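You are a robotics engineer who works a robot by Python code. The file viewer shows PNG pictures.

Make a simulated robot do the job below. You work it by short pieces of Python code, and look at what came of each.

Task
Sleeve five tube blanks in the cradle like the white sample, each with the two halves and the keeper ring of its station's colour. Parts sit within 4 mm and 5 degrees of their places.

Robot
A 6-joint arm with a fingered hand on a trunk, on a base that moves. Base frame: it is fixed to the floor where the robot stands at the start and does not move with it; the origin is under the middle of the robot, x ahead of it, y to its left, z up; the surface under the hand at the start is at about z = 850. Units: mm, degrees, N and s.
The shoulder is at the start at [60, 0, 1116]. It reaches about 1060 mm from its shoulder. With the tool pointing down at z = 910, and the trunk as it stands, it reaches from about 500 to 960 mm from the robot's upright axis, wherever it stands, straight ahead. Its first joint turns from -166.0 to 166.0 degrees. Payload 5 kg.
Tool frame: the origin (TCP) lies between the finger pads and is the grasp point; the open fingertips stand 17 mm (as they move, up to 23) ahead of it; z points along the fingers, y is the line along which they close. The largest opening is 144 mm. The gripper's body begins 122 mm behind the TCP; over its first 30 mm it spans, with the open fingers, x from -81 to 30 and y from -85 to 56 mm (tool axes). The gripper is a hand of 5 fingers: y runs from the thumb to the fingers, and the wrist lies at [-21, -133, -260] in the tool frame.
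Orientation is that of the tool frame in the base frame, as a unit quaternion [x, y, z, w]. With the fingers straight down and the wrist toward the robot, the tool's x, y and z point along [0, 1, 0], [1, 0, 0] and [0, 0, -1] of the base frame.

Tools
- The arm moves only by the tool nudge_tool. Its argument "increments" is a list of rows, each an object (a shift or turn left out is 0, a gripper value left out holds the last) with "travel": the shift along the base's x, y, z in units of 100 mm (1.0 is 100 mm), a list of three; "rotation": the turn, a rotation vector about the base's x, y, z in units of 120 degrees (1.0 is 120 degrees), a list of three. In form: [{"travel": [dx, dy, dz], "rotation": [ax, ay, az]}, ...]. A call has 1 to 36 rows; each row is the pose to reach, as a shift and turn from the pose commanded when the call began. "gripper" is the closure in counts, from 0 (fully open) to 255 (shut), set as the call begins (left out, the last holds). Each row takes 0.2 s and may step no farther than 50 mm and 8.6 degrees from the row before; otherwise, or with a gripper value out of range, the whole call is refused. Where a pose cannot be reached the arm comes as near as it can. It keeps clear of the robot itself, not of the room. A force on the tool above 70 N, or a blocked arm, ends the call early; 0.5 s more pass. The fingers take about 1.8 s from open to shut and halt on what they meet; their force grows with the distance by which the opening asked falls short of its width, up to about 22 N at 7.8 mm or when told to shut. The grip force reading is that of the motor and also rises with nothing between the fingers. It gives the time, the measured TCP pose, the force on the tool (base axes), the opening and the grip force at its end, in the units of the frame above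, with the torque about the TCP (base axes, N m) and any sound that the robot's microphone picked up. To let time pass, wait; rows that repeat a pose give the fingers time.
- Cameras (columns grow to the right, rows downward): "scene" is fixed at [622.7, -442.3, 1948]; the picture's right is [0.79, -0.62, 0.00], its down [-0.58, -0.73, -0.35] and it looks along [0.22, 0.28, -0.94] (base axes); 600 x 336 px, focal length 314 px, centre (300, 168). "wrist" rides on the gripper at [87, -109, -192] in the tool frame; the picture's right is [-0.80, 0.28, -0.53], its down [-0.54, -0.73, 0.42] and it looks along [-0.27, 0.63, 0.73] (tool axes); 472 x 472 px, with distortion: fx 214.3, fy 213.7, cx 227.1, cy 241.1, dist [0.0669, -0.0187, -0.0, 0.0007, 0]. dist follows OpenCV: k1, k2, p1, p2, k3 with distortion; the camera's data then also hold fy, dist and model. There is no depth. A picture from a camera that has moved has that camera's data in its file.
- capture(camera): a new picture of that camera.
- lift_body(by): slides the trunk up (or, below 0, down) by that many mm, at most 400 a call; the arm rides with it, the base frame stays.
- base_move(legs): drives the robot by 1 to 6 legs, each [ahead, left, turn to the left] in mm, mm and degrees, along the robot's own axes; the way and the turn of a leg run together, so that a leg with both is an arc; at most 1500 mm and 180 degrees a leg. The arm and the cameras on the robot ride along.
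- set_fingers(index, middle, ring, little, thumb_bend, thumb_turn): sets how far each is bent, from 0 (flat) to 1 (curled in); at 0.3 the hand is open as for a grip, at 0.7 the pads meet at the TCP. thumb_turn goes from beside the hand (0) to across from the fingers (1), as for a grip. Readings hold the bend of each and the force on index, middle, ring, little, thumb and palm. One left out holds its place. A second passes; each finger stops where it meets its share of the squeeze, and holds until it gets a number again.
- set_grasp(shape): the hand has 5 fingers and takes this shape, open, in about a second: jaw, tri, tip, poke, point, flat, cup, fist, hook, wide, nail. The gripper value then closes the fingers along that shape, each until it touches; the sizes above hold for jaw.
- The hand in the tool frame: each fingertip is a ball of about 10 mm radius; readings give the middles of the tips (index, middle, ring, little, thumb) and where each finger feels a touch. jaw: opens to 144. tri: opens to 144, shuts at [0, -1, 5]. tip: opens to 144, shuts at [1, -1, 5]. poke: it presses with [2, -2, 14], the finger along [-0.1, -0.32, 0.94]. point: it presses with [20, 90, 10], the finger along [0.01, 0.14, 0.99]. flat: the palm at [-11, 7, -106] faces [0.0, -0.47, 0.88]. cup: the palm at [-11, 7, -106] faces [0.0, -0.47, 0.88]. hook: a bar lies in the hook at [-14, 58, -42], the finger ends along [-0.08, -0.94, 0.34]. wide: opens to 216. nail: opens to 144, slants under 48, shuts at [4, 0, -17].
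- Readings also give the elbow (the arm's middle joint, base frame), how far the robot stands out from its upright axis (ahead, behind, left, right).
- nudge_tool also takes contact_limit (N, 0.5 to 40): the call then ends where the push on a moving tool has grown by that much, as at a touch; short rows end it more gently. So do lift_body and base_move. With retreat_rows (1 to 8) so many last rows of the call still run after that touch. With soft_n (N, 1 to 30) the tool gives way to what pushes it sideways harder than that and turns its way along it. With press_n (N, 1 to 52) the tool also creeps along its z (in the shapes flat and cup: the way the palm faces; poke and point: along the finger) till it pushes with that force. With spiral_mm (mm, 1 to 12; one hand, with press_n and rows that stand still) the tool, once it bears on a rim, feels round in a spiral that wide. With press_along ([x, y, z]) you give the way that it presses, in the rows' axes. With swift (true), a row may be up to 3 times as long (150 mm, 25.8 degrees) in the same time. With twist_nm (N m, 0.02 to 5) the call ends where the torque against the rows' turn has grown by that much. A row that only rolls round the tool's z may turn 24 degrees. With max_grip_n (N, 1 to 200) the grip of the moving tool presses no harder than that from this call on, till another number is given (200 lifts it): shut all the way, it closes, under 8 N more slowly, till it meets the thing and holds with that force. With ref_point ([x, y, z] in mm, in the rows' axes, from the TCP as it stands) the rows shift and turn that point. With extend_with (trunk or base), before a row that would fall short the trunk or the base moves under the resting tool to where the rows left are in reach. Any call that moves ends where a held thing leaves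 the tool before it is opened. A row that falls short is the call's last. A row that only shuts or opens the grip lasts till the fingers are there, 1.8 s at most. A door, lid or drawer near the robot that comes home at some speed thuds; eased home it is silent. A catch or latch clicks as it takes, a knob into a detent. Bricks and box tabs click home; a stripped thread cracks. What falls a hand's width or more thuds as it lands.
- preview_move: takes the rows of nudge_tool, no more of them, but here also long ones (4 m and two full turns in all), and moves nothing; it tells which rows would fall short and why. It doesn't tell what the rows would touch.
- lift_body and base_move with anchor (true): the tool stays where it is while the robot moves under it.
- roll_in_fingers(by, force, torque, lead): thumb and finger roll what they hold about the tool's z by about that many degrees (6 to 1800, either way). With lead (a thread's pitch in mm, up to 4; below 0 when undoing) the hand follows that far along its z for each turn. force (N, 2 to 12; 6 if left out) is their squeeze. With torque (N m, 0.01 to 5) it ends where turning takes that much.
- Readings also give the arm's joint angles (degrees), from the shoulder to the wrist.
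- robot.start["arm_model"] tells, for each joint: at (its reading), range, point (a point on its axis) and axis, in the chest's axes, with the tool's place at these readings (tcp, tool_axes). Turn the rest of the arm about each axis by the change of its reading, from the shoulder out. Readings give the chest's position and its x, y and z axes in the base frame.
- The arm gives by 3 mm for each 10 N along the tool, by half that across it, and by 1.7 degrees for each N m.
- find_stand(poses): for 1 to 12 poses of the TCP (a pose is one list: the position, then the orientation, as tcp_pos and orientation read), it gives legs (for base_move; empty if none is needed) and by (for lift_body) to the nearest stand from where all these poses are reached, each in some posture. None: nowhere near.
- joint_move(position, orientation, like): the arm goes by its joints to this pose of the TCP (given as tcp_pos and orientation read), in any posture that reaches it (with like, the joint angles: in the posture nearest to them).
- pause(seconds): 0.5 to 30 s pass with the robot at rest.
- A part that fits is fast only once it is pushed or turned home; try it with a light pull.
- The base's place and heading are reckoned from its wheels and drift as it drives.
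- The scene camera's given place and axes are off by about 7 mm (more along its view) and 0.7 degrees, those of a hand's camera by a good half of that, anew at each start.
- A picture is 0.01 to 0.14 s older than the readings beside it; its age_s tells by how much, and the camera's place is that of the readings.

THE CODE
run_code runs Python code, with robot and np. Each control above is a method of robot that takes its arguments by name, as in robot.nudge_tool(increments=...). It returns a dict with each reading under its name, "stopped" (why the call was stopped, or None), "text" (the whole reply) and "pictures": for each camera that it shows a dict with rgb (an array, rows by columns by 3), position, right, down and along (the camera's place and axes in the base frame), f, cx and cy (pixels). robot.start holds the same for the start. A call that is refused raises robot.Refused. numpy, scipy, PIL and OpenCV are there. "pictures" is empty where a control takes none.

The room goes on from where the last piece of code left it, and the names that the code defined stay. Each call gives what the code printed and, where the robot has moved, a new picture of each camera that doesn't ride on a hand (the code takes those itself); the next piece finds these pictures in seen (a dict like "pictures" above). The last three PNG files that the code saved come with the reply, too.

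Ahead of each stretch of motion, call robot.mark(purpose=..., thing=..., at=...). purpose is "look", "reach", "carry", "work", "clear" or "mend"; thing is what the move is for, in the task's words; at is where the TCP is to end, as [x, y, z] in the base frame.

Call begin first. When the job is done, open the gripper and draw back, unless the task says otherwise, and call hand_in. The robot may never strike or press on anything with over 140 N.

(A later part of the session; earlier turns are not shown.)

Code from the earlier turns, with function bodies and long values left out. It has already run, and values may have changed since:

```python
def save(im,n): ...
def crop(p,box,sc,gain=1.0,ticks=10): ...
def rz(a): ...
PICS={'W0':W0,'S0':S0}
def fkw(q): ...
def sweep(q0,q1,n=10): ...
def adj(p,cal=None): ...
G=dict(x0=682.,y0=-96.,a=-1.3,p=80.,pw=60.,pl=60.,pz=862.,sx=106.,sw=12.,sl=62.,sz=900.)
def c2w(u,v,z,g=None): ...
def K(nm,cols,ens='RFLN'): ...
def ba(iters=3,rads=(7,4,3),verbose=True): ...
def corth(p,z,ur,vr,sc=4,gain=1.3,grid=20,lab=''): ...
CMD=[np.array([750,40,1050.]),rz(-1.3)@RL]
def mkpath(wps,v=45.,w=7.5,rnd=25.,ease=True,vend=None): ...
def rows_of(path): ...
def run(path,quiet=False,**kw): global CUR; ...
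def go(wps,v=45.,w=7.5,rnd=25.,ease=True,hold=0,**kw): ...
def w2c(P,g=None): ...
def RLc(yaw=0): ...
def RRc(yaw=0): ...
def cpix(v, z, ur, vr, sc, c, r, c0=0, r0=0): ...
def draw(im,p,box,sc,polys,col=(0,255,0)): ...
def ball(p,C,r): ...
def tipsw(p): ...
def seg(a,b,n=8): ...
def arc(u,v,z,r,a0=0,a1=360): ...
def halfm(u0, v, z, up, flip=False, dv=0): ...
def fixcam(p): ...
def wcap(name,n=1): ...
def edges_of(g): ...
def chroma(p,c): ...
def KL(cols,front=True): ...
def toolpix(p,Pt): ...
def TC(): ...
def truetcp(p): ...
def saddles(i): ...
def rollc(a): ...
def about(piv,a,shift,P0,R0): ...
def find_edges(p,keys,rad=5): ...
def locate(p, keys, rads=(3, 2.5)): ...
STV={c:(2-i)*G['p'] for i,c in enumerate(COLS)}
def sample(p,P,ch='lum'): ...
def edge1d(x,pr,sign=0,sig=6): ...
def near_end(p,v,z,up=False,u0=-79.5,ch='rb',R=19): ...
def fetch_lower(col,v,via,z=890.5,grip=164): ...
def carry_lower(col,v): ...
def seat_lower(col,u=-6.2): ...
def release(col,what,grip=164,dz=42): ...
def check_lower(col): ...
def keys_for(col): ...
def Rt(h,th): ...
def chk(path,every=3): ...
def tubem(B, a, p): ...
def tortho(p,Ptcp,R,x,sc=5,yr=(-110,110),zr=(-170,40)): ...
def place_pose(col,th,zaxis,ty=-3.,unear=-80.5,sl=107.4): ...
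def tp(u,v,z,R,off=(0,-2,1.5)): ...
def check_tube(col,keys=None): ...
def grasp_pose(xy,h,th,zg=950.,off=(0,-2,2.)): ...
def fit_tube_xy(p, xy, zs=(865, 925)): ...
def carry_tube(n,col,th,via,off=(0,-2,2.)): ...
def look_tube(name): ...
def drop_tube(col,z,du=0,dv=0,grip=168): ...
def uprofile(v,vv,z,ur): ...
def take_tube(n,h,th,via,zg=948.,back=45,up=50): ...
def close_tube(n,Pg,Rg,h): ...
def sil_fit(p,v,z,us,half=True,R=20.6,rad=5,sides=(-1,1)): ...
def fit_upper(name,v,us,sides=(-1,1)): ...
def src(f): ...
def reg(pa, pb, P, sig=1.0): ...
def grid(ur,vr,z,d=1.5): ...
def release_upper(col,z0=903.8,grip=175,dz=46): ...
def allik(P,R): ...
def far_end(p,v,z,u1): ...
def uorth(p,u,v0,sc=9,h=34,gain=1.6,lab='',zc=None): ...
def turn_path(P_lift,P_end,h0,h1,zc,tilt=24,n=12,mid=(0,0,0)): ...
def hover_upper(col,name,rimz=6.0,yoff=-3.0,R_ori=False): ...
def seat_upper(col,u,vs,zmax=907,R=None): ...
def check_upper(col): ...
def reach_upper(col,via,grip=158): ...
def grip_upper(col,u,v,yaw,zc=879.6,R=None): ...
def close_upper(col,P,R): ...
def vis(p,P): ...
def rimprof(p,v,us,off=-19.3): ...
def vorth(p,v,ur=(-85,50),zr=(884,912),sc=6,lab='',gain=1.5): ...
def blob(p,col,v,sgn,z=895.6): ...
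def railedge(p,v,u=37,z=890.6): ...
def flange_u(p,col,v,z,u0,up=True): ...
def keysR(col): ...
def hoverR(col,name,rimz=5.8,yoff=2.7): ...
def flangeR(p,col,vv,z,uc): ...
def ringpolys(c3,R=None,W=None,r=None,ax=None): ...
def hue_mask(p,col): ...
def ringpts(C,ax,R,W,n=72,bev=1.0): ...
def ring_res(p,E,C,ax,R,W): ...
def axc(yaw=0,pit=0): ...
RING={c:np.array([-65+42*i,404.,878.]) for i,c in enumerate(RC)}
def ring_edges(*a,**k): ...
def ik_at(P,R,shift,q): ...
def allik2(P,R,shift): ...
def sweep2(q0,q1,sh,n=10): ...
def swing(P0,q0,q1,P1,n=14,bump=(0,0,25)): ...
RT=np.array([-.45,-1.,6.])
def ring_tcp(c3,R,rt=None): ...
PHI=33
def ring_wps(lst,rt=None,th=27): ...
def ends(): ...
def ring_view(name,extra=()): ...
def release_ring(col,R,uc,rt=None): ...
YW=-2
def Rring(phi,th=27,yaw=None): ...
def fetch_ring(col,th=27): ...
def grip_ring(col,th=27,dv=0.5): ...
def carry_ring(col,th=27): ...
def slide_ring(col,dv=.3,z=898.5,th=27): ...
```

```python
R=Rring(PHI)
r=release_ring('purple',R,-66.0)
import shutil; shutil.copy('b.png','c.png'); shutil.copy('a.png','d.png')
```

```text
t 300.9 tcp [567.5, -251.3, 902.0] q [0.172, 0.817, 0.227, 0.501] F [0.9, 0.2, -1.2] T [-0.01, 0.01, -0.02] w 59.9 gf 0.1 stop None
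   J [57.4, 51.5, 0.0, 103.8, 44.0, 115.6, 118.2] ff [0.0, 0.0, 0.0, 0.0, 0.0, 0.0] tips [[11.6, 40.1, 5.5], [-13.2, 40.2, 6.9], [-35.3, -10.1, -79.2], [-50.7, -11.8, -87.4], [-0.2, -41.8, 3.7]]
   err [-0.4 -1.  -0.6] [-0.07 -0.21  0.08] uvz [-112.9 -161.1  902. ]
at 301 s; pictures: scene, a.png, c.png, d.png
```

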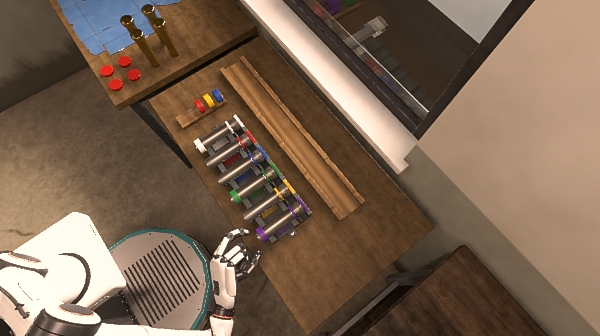

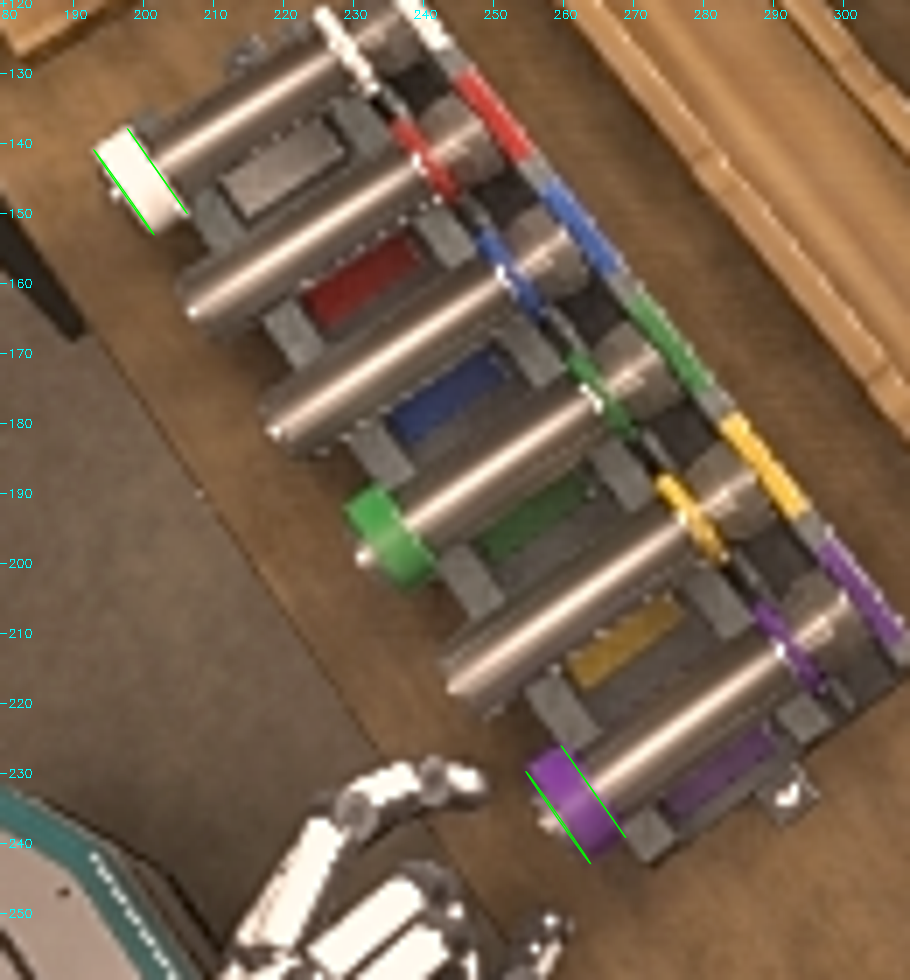

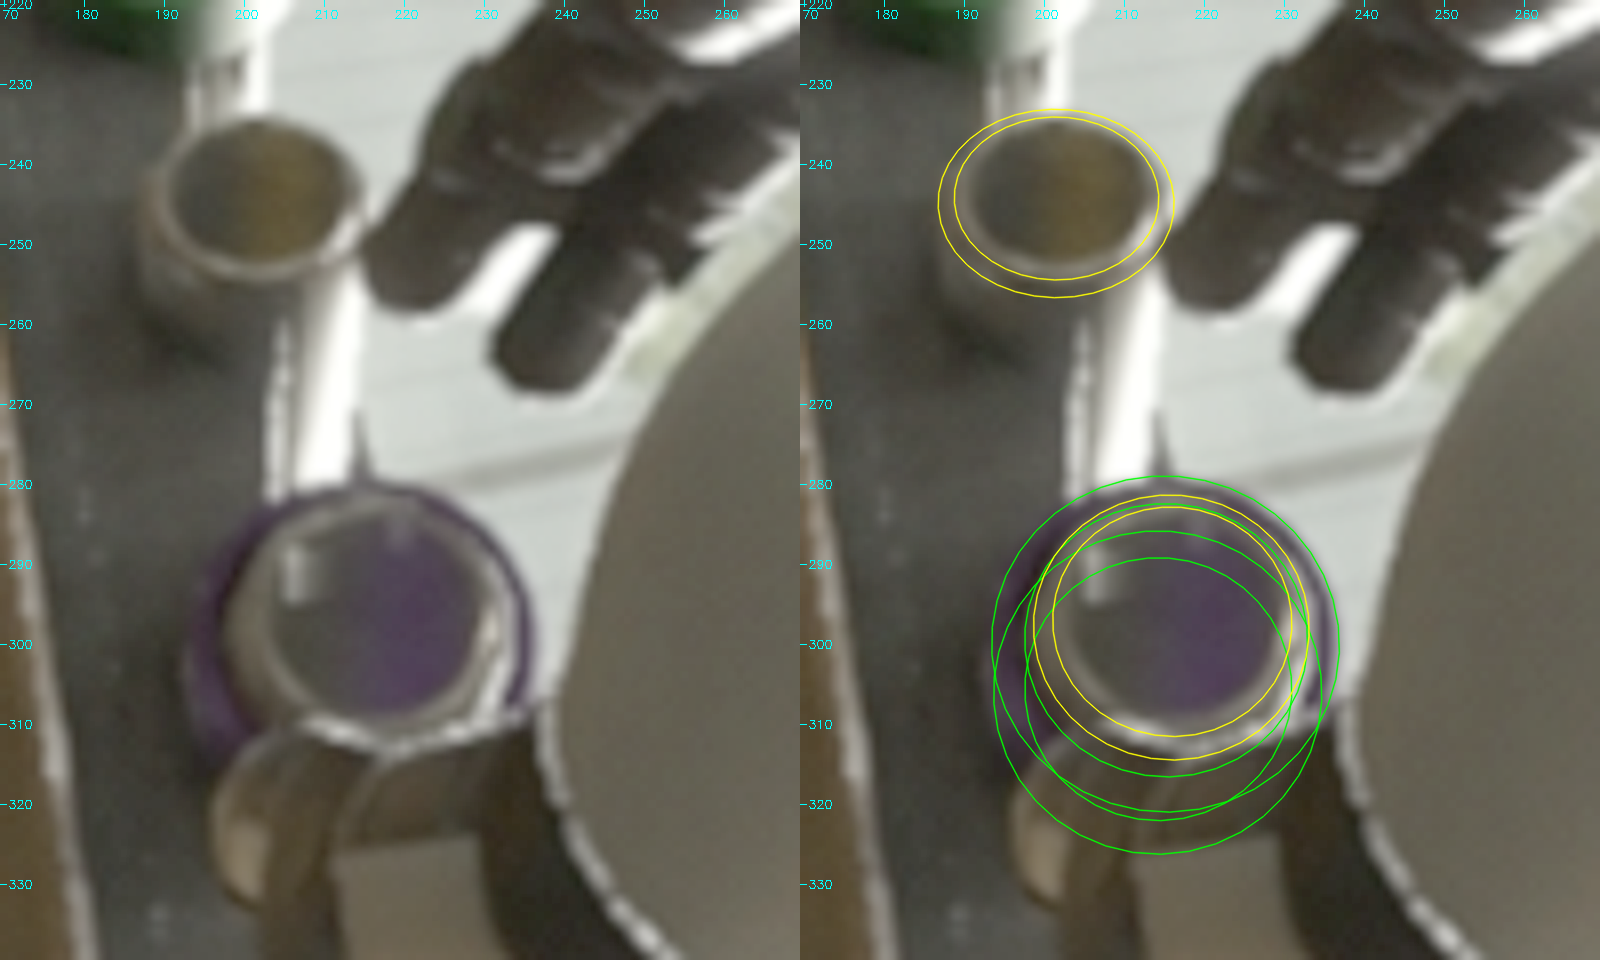

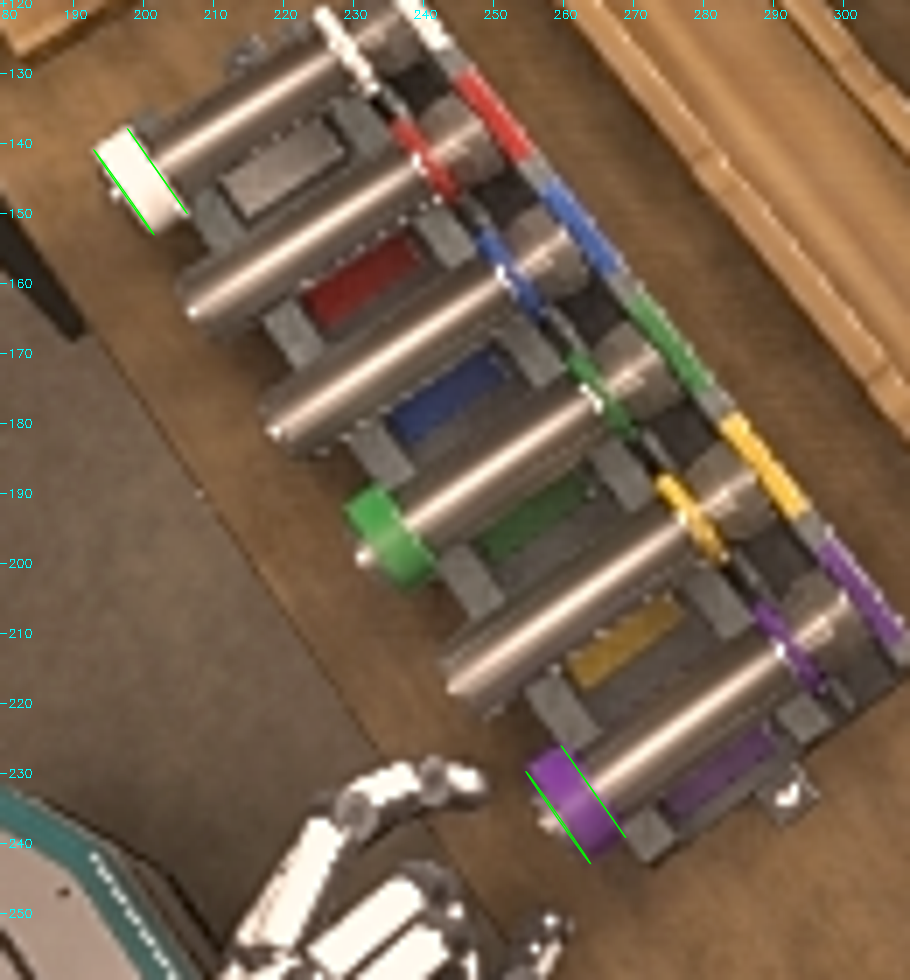

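```python
r=fetch_ring('red')
```

```text
0 [ 568. -235.  905.] [ 56.  49. 107.  46. 114. 118.] cam [ 351. -320.  859.] wr [ 337. -408.  955.]
4 [ 571. -101.  911.] [ 44.  37. 128.  63. 100. 109.] cam [ 355. -192.  878.] wr [ 340. -265.  985.]
8 [576.  39. 913.] [ 22.  28. 142.  90.  88. 102.] cam [359. -56. 896.] wr [ 345. -113. 1012.]
12 [580. 178. 916.] [ -8.  22. 146. 127.  74.  99.] cam [363.  82. 914.] wr [ 350.   43. 1037.]
16 [617. 298. 910.] [-28.  26. 133. 155.  56.  96.] cam [400. 202. 919.] wr [ 387.  178. 1047.]
19 [686. 298. 892.] [-24.  34. 122. 150.  53. 100.] cam [469. 202. 902.] wr [ 456.  179. 1029.]
rows 20 min margin 0.7 max err 0.0 max step 9.5
t 306.0 tcp [683.8, 297.9, 890.4] q [0.025, 0.852, -0.017, 0.523] F [-0.4, 1.0, -0.3] T [0.01, -0.03, -0.01] w 63.3 gf 0.1 stop None
   J [-23.7, 33.7, 0.0, 122.4, 149.1, 53.2, 100.2] ff [0.1, 0.2, 0.0, 0.0, 0.1, 0.0] tips [[11.6, 42.3, 5.8], [-12.8, 42.1, 5.9], [-35.3, -10.1, -79.2], [-50.7, -11.8, -87.4], [0.0, -44.3, 4.4]]
   err [-1.8 -0.3 -1.7] [-0.17 -0.08  0.03] uvz [-11.  390.9 890.4]
at 306 s; pictures: scene, a.png
```

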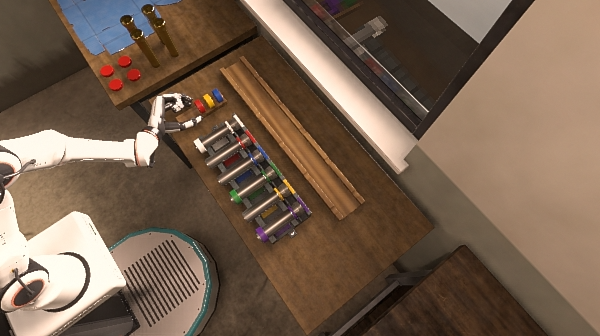

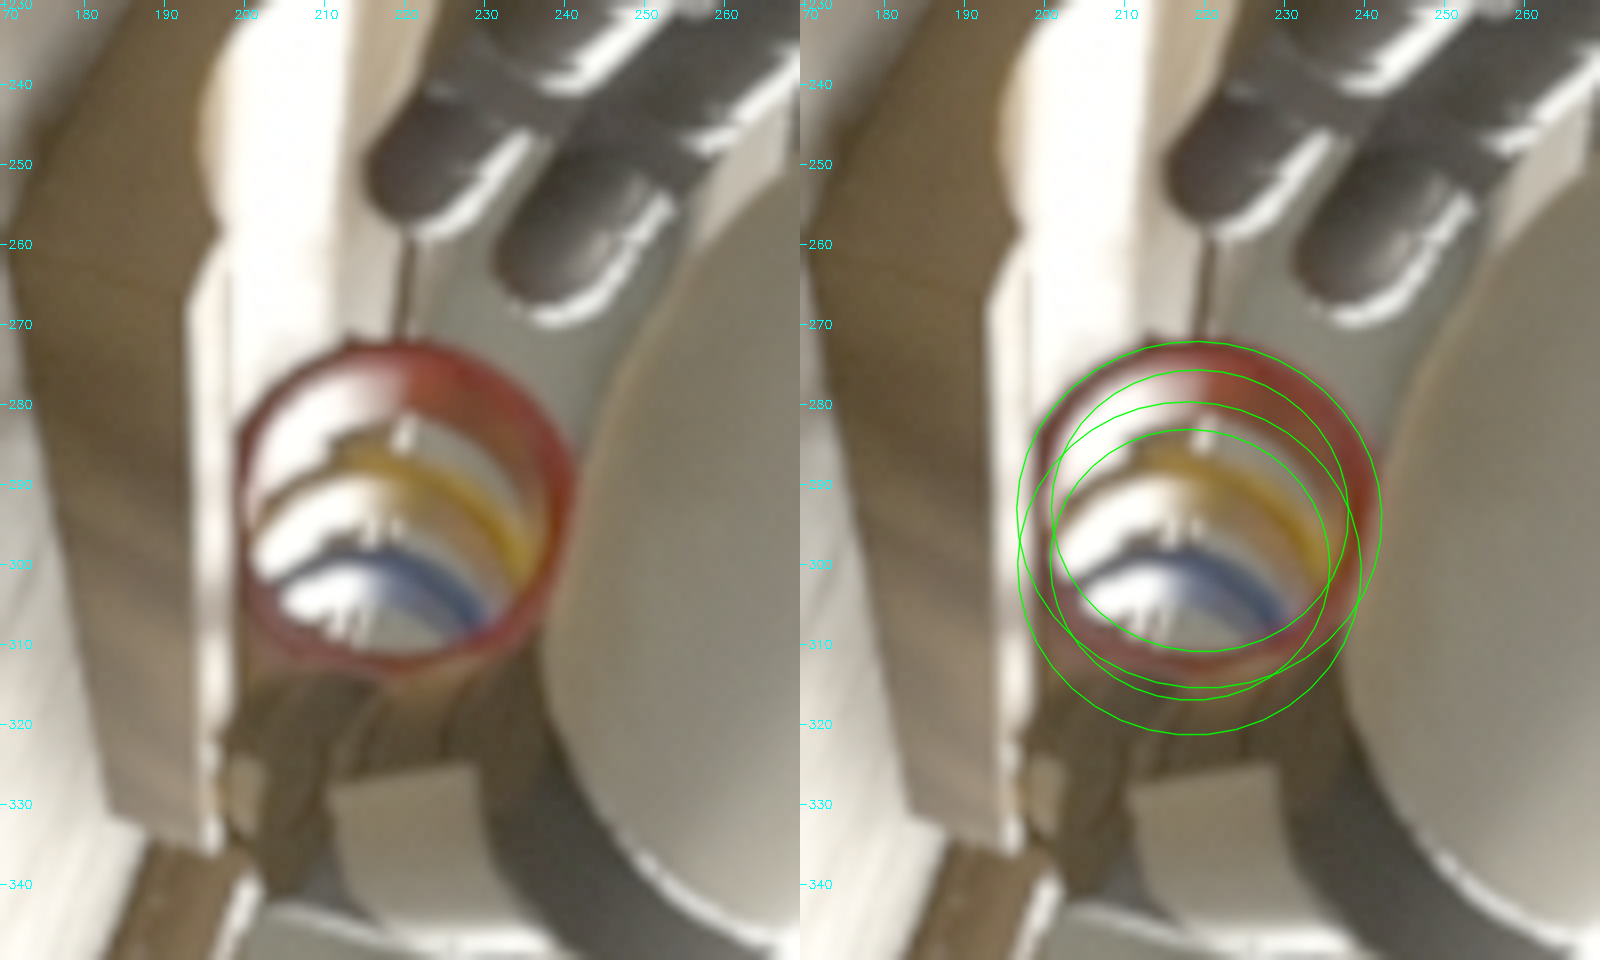

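```python
def grip_ring(col,th=27,dv=0.5,dz=0,du=0):
    R0=Rring(0,th); C=RING[col]+[-.7+du,dv,-.7+dz]
    r=go([(ring_tcp(C,R0),R0)],v=10,ease=False,contact_limit=4)
    p=wcap('gr_'+col); print('ring offset along axis',(RING[col]-w2c(p['tcp'])).round(1))
    if r['stopped']: return False
    r=run([tuple(CMD)]*3,gripper=255,max_grip_n=14); print(r.get('touch'))
    p=wcap('kr_'+col)
    box=(170,220,270,330); a=crop(PICS['gr_'+col],box,8,1.8); b=crop(p,box,8,1.8); draw(b,p,box,8,ringpolys(RING[col]+[0,0,-.7],r=21.4)); save(np.hstack([a,b]),'a.png')
    ff=r['finger forces']; return min(ff[0],ff[1])>4 and ff[4]>10 and 42<r['width']<52
if grip_ring('red',dz=.7,du=.3): p,cc=carry_ring('red')
```

```text
t 307.2 tcp [706.7, 297.8, 891.0] q [0.025, 0.853, -0.017, 0.521] F [1.0, -0.4, -0.4] T [0.01, 0.01, -0.01] w 63.3 gf 0.1 stop None
   J [-22.4, 35.5, 0.0, 118.5, 147.4, 51.0, 102.5] ff [0.1, 0.0, 0.0, 0.0, 0.0, 0.0] tips [[11.6, 42.3, 5.8], [-12.8, 42.1, 5.9], [-35.3, -10.1, -79.2], [-50.7, -11.8, -87.4], [0.0, -44.3, 4.4]]
   err [-1.2 -0.4 -1.3] [-0.16  0.17  0.03] uvz [ 11.9 391.4 891. ] 
ring offset along axis [ 7.1 -1.  -0.1]
t 309.1 tcp [706.4, 296.6, 891.9] q [0.025, 0.852, -0.016, 0.522] F [0.3, 0.3, 0.2] T [0.04, -0.04, 0.04] w 45.4 gf 14.1 stop None
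   J [-22.4, 35.5, 0.0, 118.6, 147.4, 51.2, 102.4] ff [8.1, 6.4, 0.0, 0.0, 13.4, 0.0] tips [[13.0, 32.0, 6.4], [-12.9, 31.7, 5.6], [-34.9, -9.3, -89.7], [-51.7, -8.8, -98.2], [-0.1, -35.8, 4.4]]
   err [-1.5 -1.6 -0.4] [-0.07  0.01  0.09] uvz [ 11.6 390.2 891.9] 
[[11.6, 25.8, 5.3], [-10.8, 24.7, 7.3], None, None, [1.0, -29.0, 4.2]]
0 [705. 298. 906.] [-22.  33. 119. 148.  49. 104.] cam [488. 202. 916.] wr [ 475.  178. 1043.]
5 [579. 256. 922.] [-21.  22. 143. 142.  70.  99.] cam [362. 159. 918.] wr [ 349.  120. 1041.]
10 [572.  90. 905.] [ 17.  39. 141.  86. 110.  97.] cam [356.   5. 859.] wr [341. -83. 954.]
12 [587.  70. 901.] [ 20.  41. 137.  83. 109.  99.] cam [371. -15. 854.] wr [ 356. -104.  948.]
rows 13 min margin 1.5 max err 0.0 max step 12.2
t 312.8 tcp [584.8, 70.1, 902.4] q [0.173, 0.817, 0.227, 0.501] F [0.2, 0.7, -1.6] T [0.01, -0.01, 0.0] w 44.9 gf 14.1 stop None
   J [20.1, 41.0, 0.0, 137.3, 83.5, 109.4, 98.5] ff [7.4, 5.3, 0.0, 0.0, 13.3, 0.0] tips [[13.5, 30.1, 6.5], [-11.4, 31.2, 5.0], [-35.1, -6.3, -93.6], [-52.3, -8.2, -99.9], [-0.1, -35.8, 4.4]]
   err [-2.5  0.6  1.3] [-0.01 -0.18 -0.01] uvz [-104.   160.6  902.4] 
[[11.2, 24.3, 4.9], [-9.7, 24.0, 6.3], None, None, [0.8, -27.3, 4.4]]
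ring centre [-98.52 161.01 899.76] cmd [-96.   160.36 898.5 ]
at 313 s; pictures: scene, a.png, b.png
```

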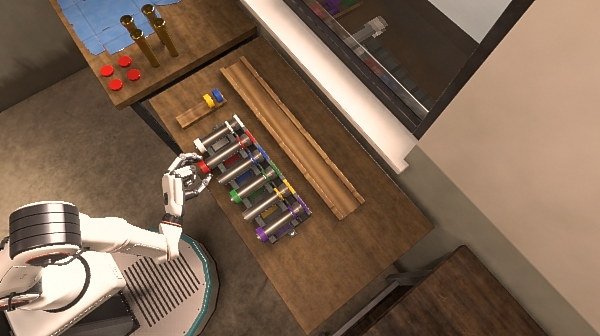

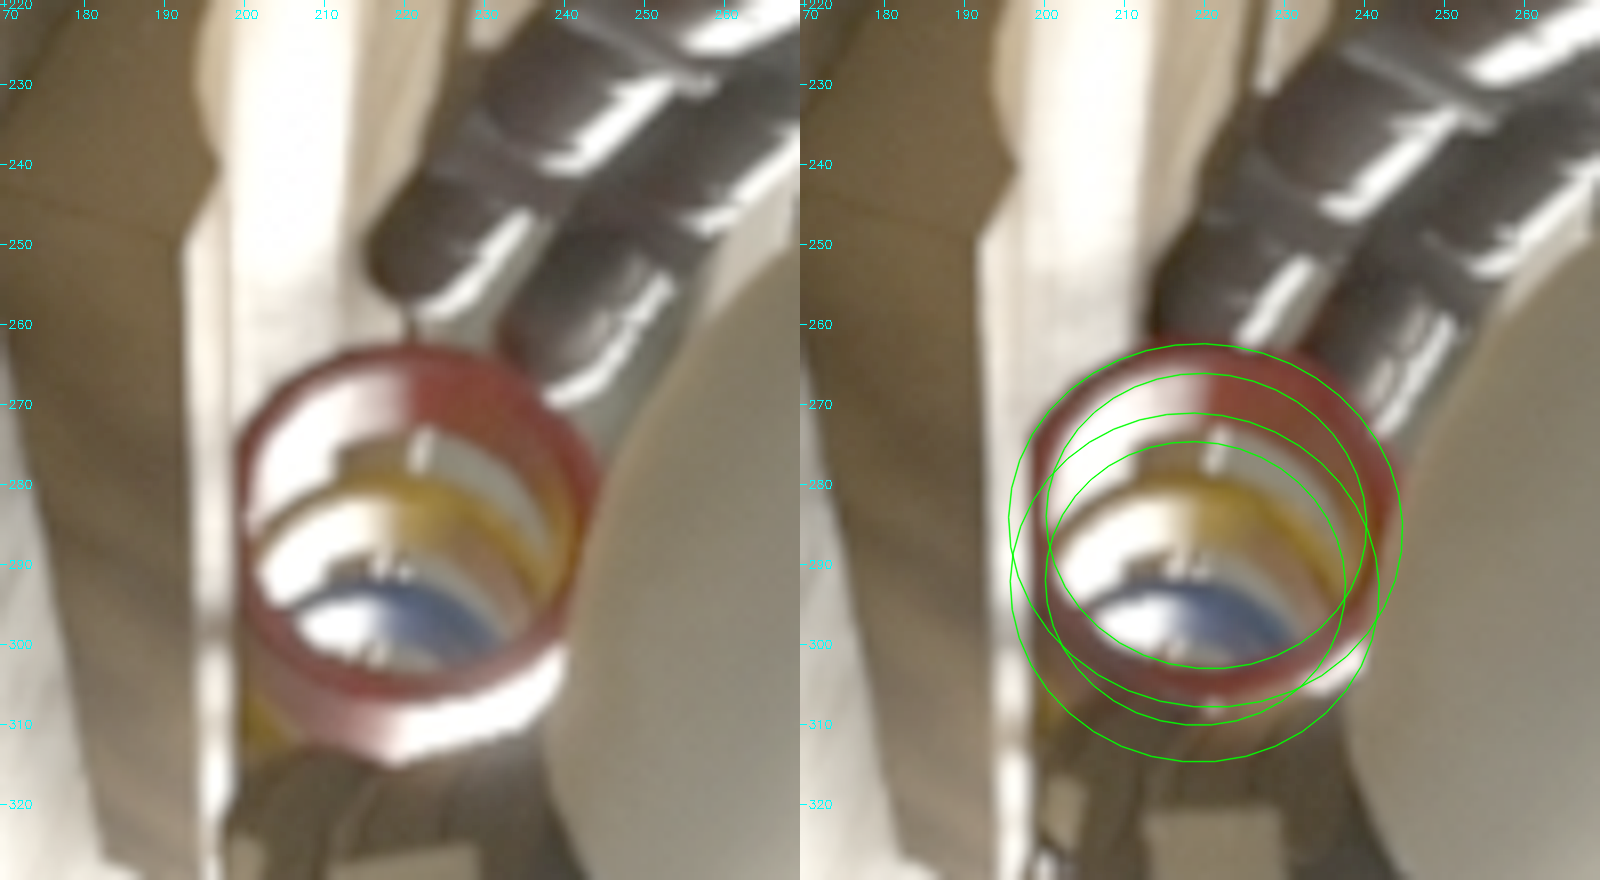

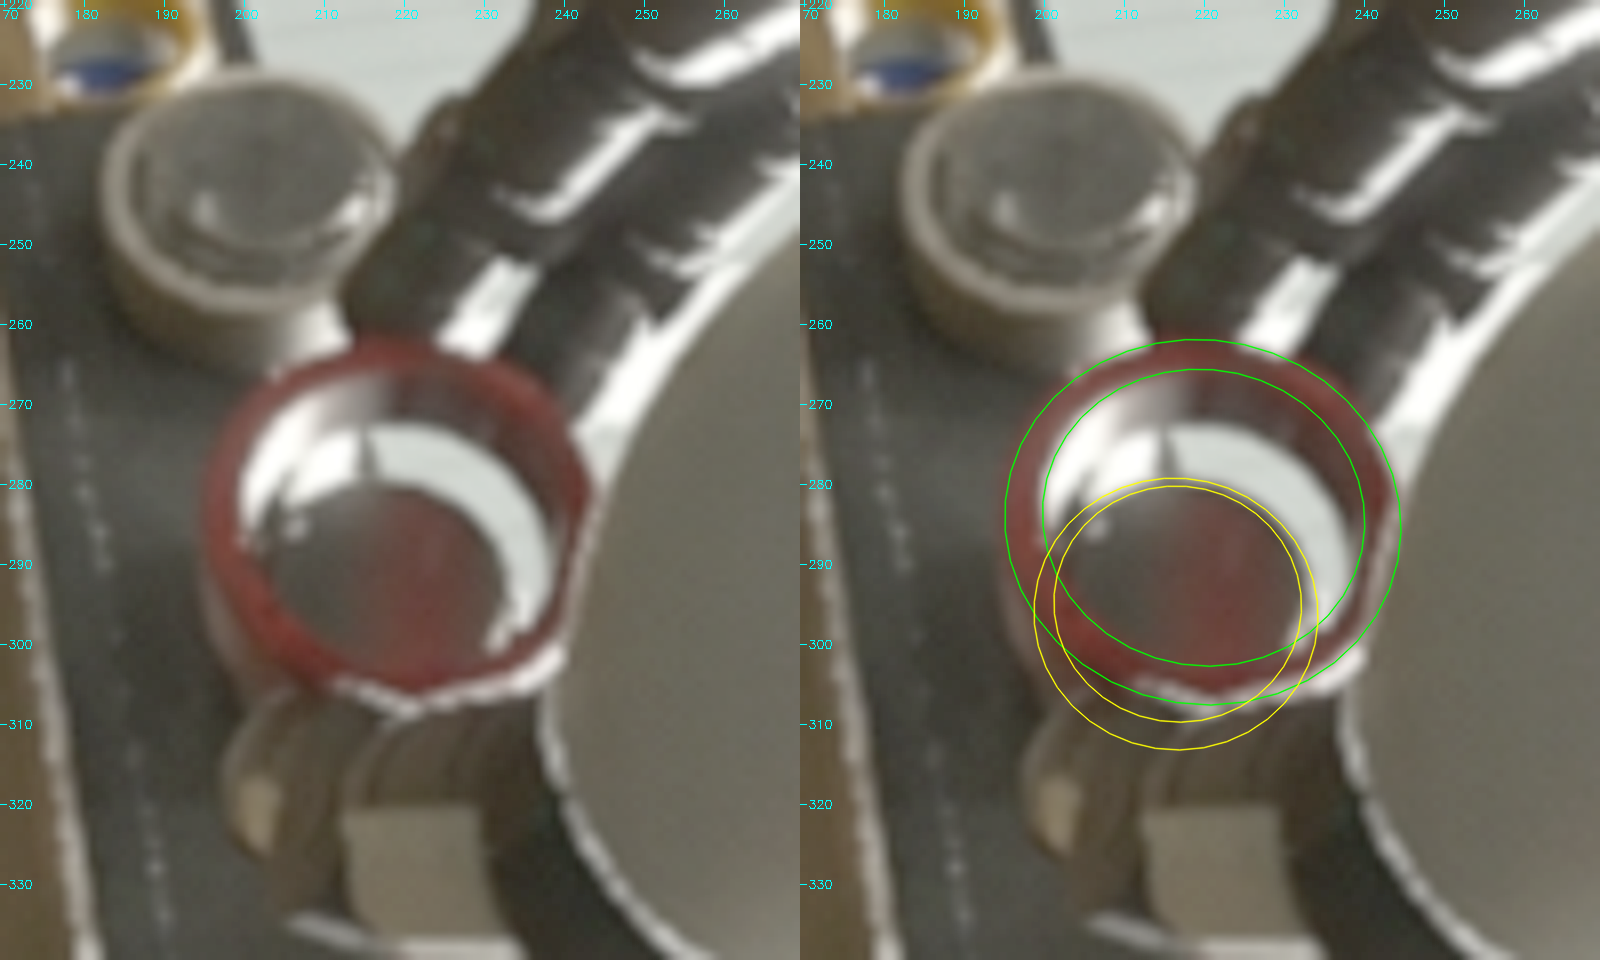

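```python
def slide_ring(col,dv=.3,z=898.5,th=27):
    R=Rring(PHI,th); v=STV[col]
    r=go([(ring_tcp((-92,v+dv,z),R),R),(ring_tcp((-61,v+dv,z),R),R)],v=4,rnd=2,ease=False,contact_limit=4.5); print(r.get('touch'))
    if r['stopped']:
        uc=w2c(CMD[0]+CMD[1]@RT)[0]; CMD[1]=R; CMD[0]=ring_tcp((uc+.8,v+dv,z),R)
    return r,ring_view('sr_'+col)
r,(p,cc)=slide_ring('red',-.2,897.7)
```

```text
t 315.2 tcp [616.7, 68.3, 899.7] q [0.174, 0.817, 0.228, 0.5] F [0.0, 0.0, 0.7] T [0.0, 0.0, -0.02] w 44.8 gf 13.8 stop stopped in row 9: the force on the tool changed by as much as was asked; the commanded pose now lies on the row's line, as far along as the tool got
   J [18.7, 42.2, 0.0, 132.6, 86.2, 106.8, 102.8] ff [7.8, 5.8, 0.1, 0.0, 13.3, 0.0] tips [[13.5, 30.1, 6.5], [-11.4, 31.2, 5.0], [-35.1, -6.3, -93.6], [-52.3, -8.2, -99.9], [0.5, -35.7, 4.1]]
   TEXT: time_s: 315.2 | stopped in row 9: the force on the tool changed by as much as was asked; the commanded pose now lies on the row's line, as far along as the tool got
   err [-5.6  0.2 -0.6] [ 0.16 -0.08 -0.02] uvz [-72.1 159.6 899.7] 
[[10.7, 24.5, 5.2], [-10.3, 24.4, 6.2], None, None, [1.1, -28.0, 3.7]]
ring centre [-66.56 159.76 896.61] cmd [-65.76 159.86 897.7 ]
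at 315 s; pictures: scene, b.png
```

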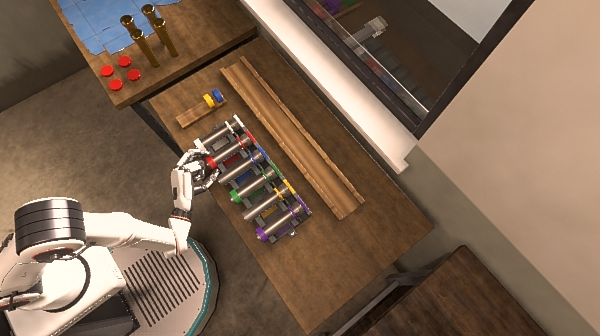

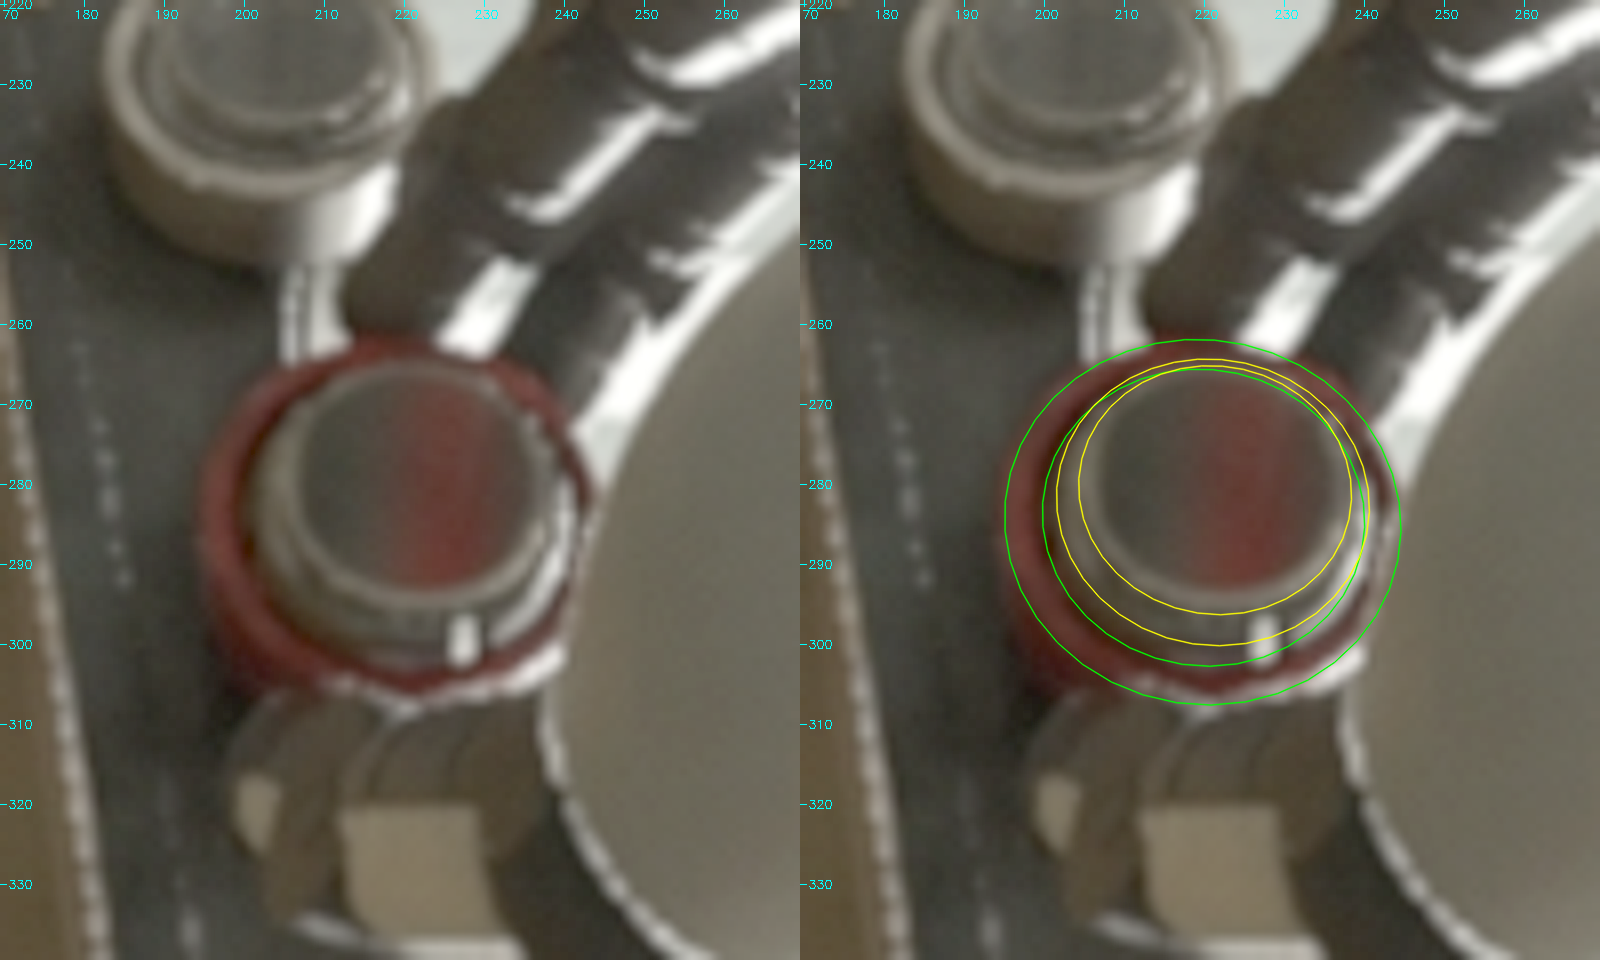

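```python
r=release_ring('red',Rring(PHI),-66.0)
shutil.copy('a.png','c.png')
r=fetch_ring('yellow')
```

```text
t 317.6 tcp [574.2, 69.8, 902.4] q [0.173, 0.817, 0.225, 0.502] F [-0.1, 0.3, 0.3] T [0.01, -0.01, 0.03] w 60.0 gf 0.0 stop None
   J [20.8, 40.5, 0.0, 139.0, 82.5, 110.1, 97.1] ff [0.0, 0.0, 0.0, 0.0, 0.1, 0.0] tips [[11.5, 41.2, 6.1], [-12.3, 39.6, 5.9], [-34.5, -9.9, -78.3], [-50.7, -11.8, -87.6], [-0.3, -42.8, 4.3]]
   err [-2.1  0.1 -0.2] [-0.22 -0.23 -0.15] uvz [-114.6  160.   902.4] 
0 [576.  85. 905.] [ 18.  40. 140.  86. 109.  97.] cam [360.  -0. 859.] wr [345. -88. 954.]
4 [581. 218. 916.] [-15.  23. 145. 134.  73.  99.] cam [364. 122. 912.] wr [ 351.   82. 1035.]
8 [656. 298. 905.] [-25.  30. 127. 151.  54.  99.] cam [439. 202. 914.] wr [ 426.  179. 1041.]
11 [726. 297. 892.] [-22.  37. 115. 146.  49. 104.] cam [509. 201. 902.] wr [ 496.  178. 1029.]
rows 12 min margin 1.7 max err 0.0 max step 13.9
t 321.0 tcp [724.7, 295.9, 893.4] q [0.027, 0.852, -0.017, 0.522] F [-0.9, -0.9, -0.1] T [0.01, 0.01, 0.03] w 62.5 gf 0.1 stop None
   J [-21.6, 36.8, 0.0, 115.6, 146.6, 49.4, 104.1] ff [0.0, 0.0, 0.0, 0.0, 0.0, 0.0] tips [[12.4, 41.9, 6.0], [-12.2, 41.9, 5.9], [-34.5, -9.9, -78.3], [-50.7, -11.8, -87.6], [0.3, -43.3, 3.9]]
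   err [-0.9 -1.3  1.4] [-0.04  0.01 -0.16] uvz [ 29.9 390.  893.4]
at 321 s; pictures: scene, b.png, c.png, a.png
```

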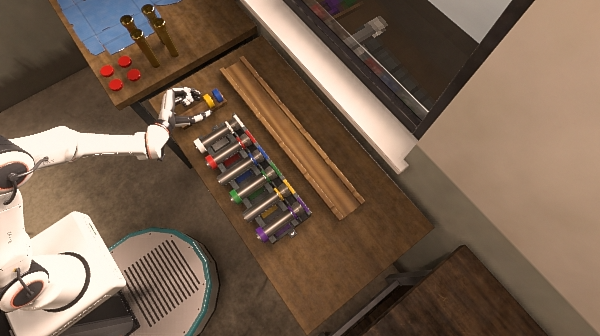

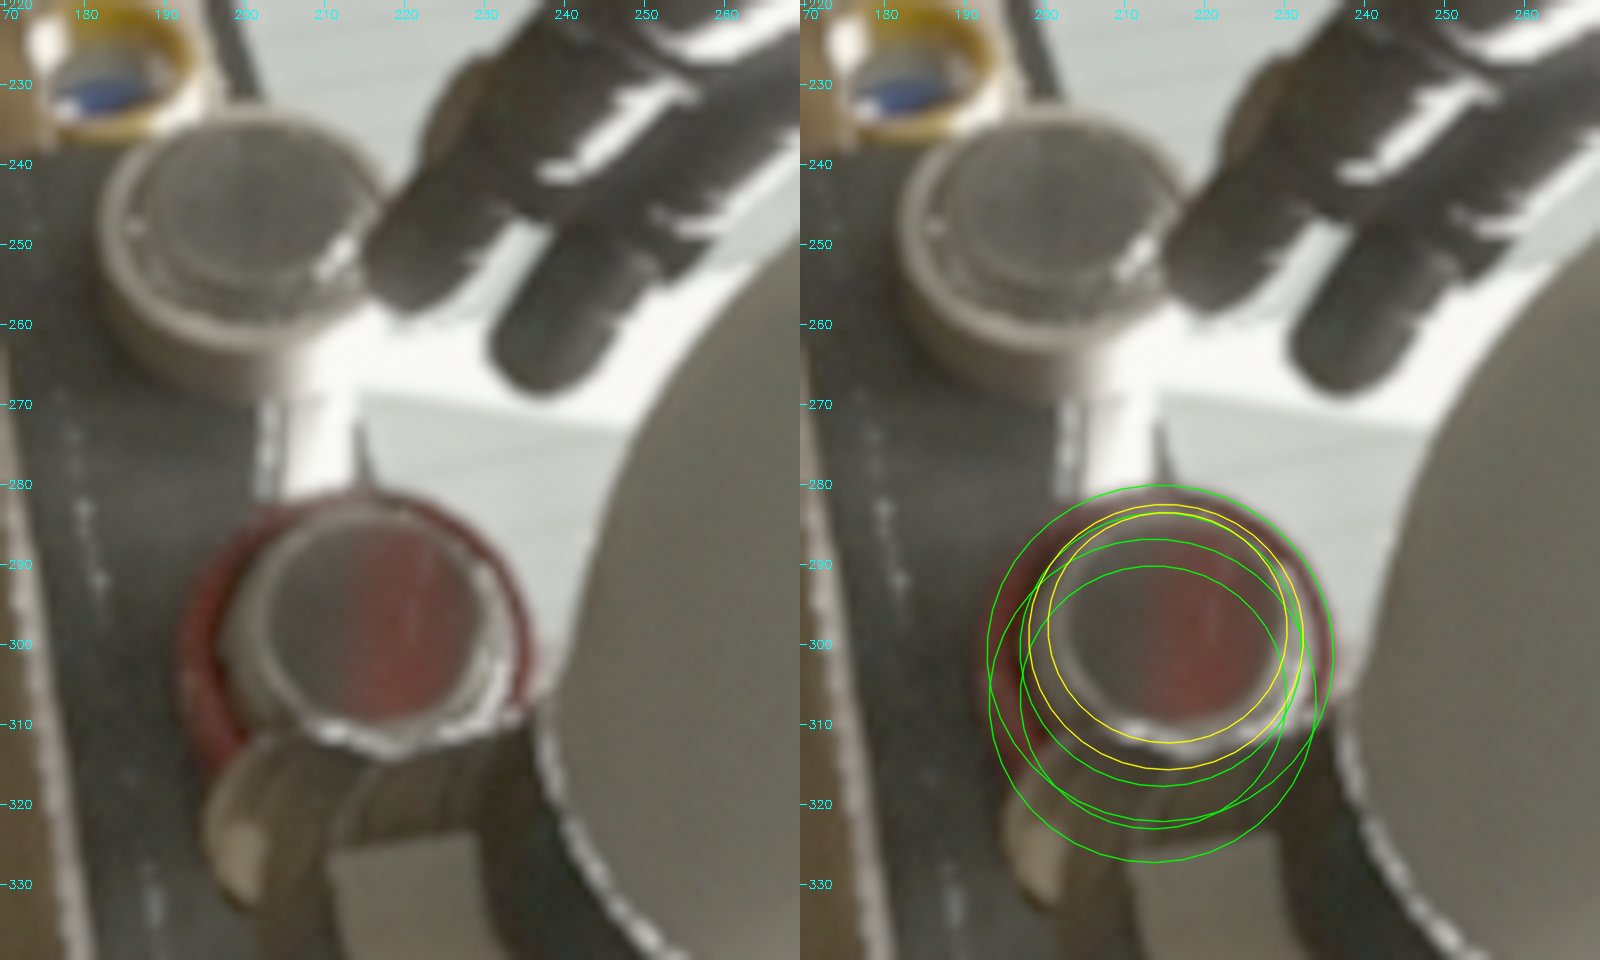

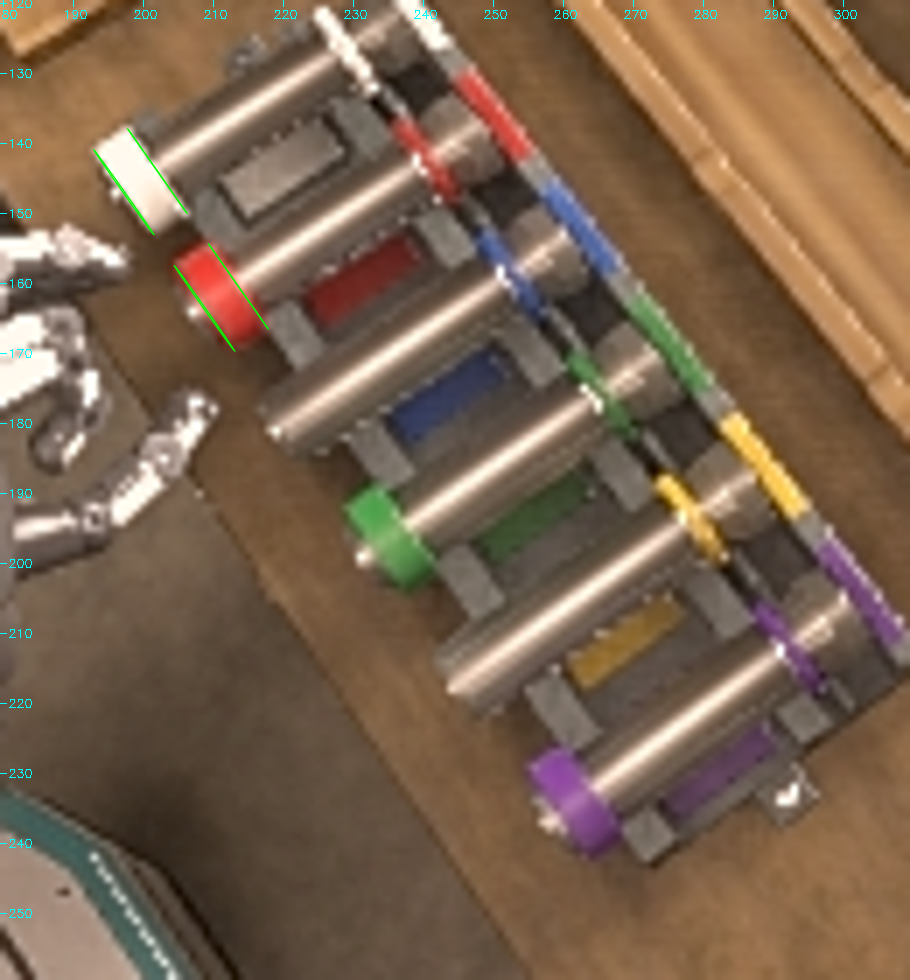

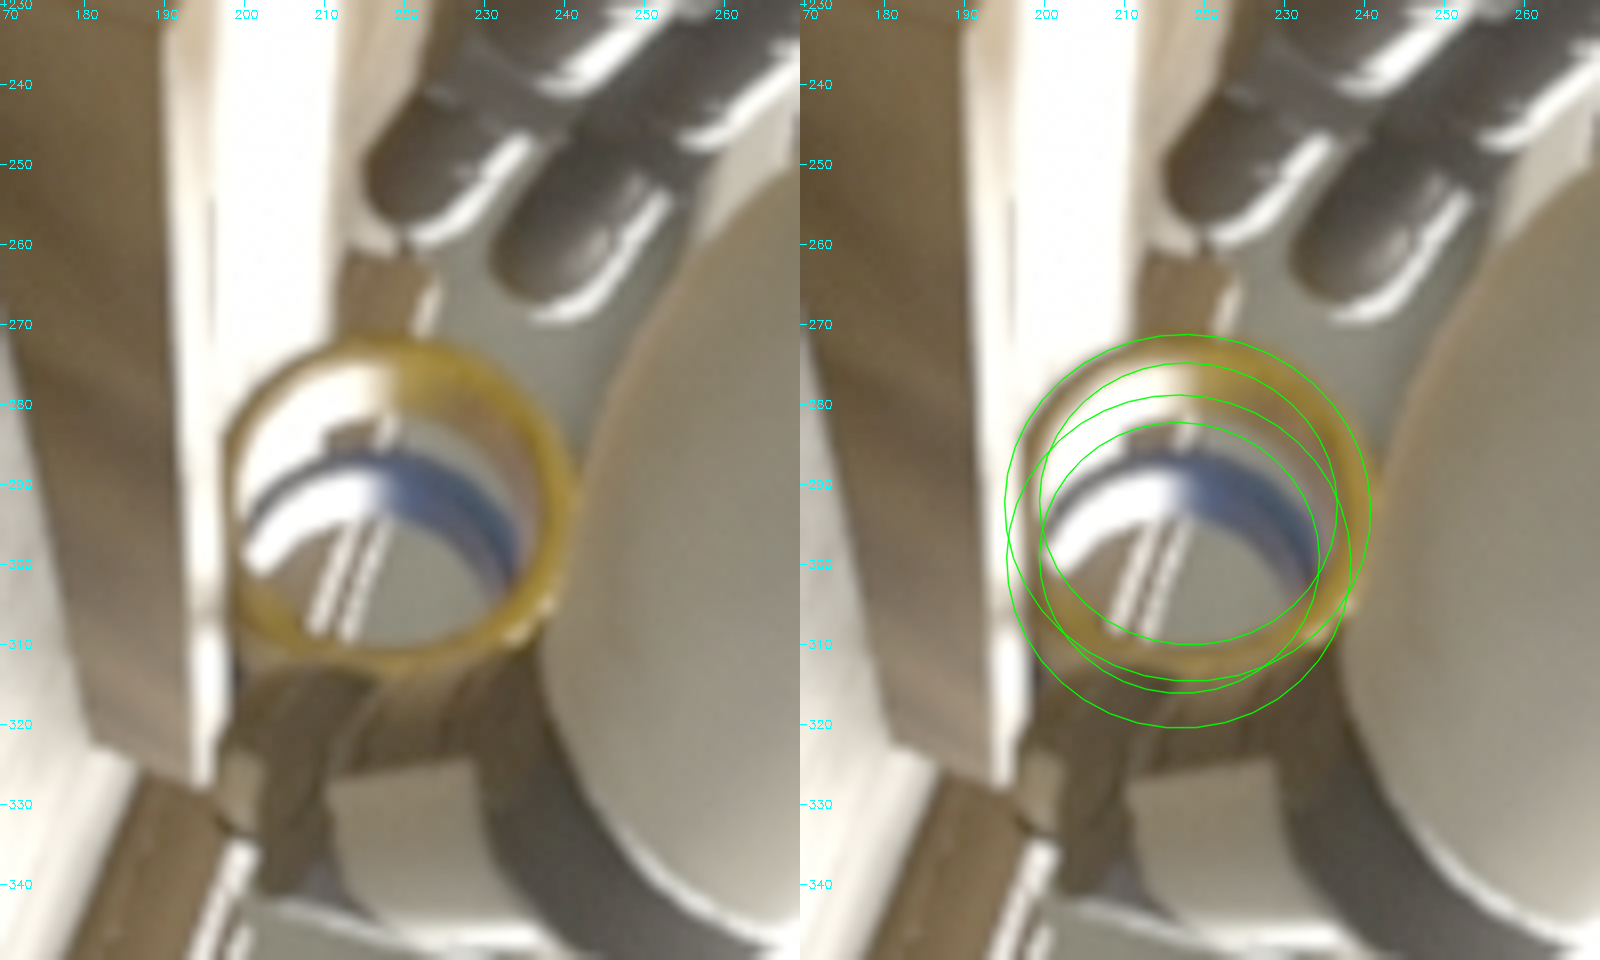

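```python
if grip_ring('yellow',dz=0,du=0): p,cc=carry_ring('yellow')
```

```text
t 322.9 tcp [744.8, 296.1, 892.3] q [0.027, 0.852, -0.017, 0.522] F [0.6, 0.6, -0.4] T [0.01, 0.01, 0.04] w 62.5 gf 0.1 stop None
   J [-20.6, 38.5, 0.0, 111.9, 144.9, 47.5, 106.4] ff [0.0, 0.0, 0.0, 0.0, 0.0, 0.0] tips [[12.4, 41.9, 6.0], [-12.2, 41.9, 5.9], [-34.5, -9.9, -78.3], [-50.7, -11.8, -87.6], [0.3, -43.3, 3.9]]
   err [-2.8 -1.   0.8] [-0.04  0.01 -0.16] uvz [ 50.  390.7 892.3] 
ring offset along axis [ 8.3 -0.5 -3.1]
t 324.4 tcp [745.3, 295.8, 892.1] q [0.027, 0.852, -0.017, 0.522] F [0.6, 1.1, 0.2] T [0.03, 0.0, 0.02] w 45.3 gf 13.9 stop None
   J [-20.6, 38.6, 0.0, 111.8, 144.8, 47.5, 106.5] ff [8.9, 5.1, 0.1, 0.0, 12.9, 0.0] tips [[13.5, 31.2, 5.9], [-11.6, 31.5, 4.6], [-34.4, -9.9, -84.9], [-50.5, -10.4, -92.6], [-0.3, -35.6, 4.2]]
   err [-2.3 -1.3  0.6] [-0.04  0.01 -0.16] uvz [ 50.5 390.4 892.1] 
[[11.5, 24.9, 4.7], [-10.9, 25.1, 5.6], None, None, [0.6, -27.6, 3.9]]
0 [745. 297. 906.] [-21.  37. 112. 144.  46. 108.] cam [528. 201. 916.] wr [ 515.  177. 1043.]
5 [584. 279. 924.] [-27.  21. 140. 151.  61.  97.] cam [367. 183. 929.] wr [ 354.  154. 1055.]
10 [573. 103. 918.] [ 10.  26. 146. 103.  87. 101.] cam [357.   8. 901.] wr [ 343.  -47. 1017.]
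15 [566. -76. 912.] [ 42.  38. 130.  63. 104. 108.] cam [ 349. -165.  873.] wr [ 335. -244.  975.]
19 [ 581. -170.  901.] [ 50.  48. 114.  53. 111. 115.] cam [ 364. -255.  854.] wr [ 350. -344.  948.]
rows 20 min margin 0.3 max err 0.0 max step 10.1
t 329.9 tcp [578.6, -170.0, 903.9] q [0.174, 0.818, 0.227, 0.499] F [-0.7, -0.3, -0.6] T [0.02, 0.0, -0.03] w 44.7 gf 14.1 stop None
   J [50.5, 46.9, 0.0, 114.9, 52.6, 110.9, 114.6] ff [10.1, 5.6, 0.0, 0.1, 14.2, 0.1] tips [[13.5, 31.2, 5.9], [-12.1, 31.7, 5.8], [-35.9, -6.8, -92.2], [-52.9, -8.0, -100.3], [1.0, -36.0, 4.0]]
   err [-2.4  0.5  2.8] [ 0.06  0.09 -0.03] uvz [-103.9  -79.6  903.9] 
[[11.0, 23.8, 4.9], [-9.0, 24.0, 5.9], None, None, [1.7, -27.9, 3.9]]
ring centre [-98.1  -79.34 901.18] cmd [-96.   -79.73 898.5 ]
at 330 s; pictures: scene, a.png, b.png
```

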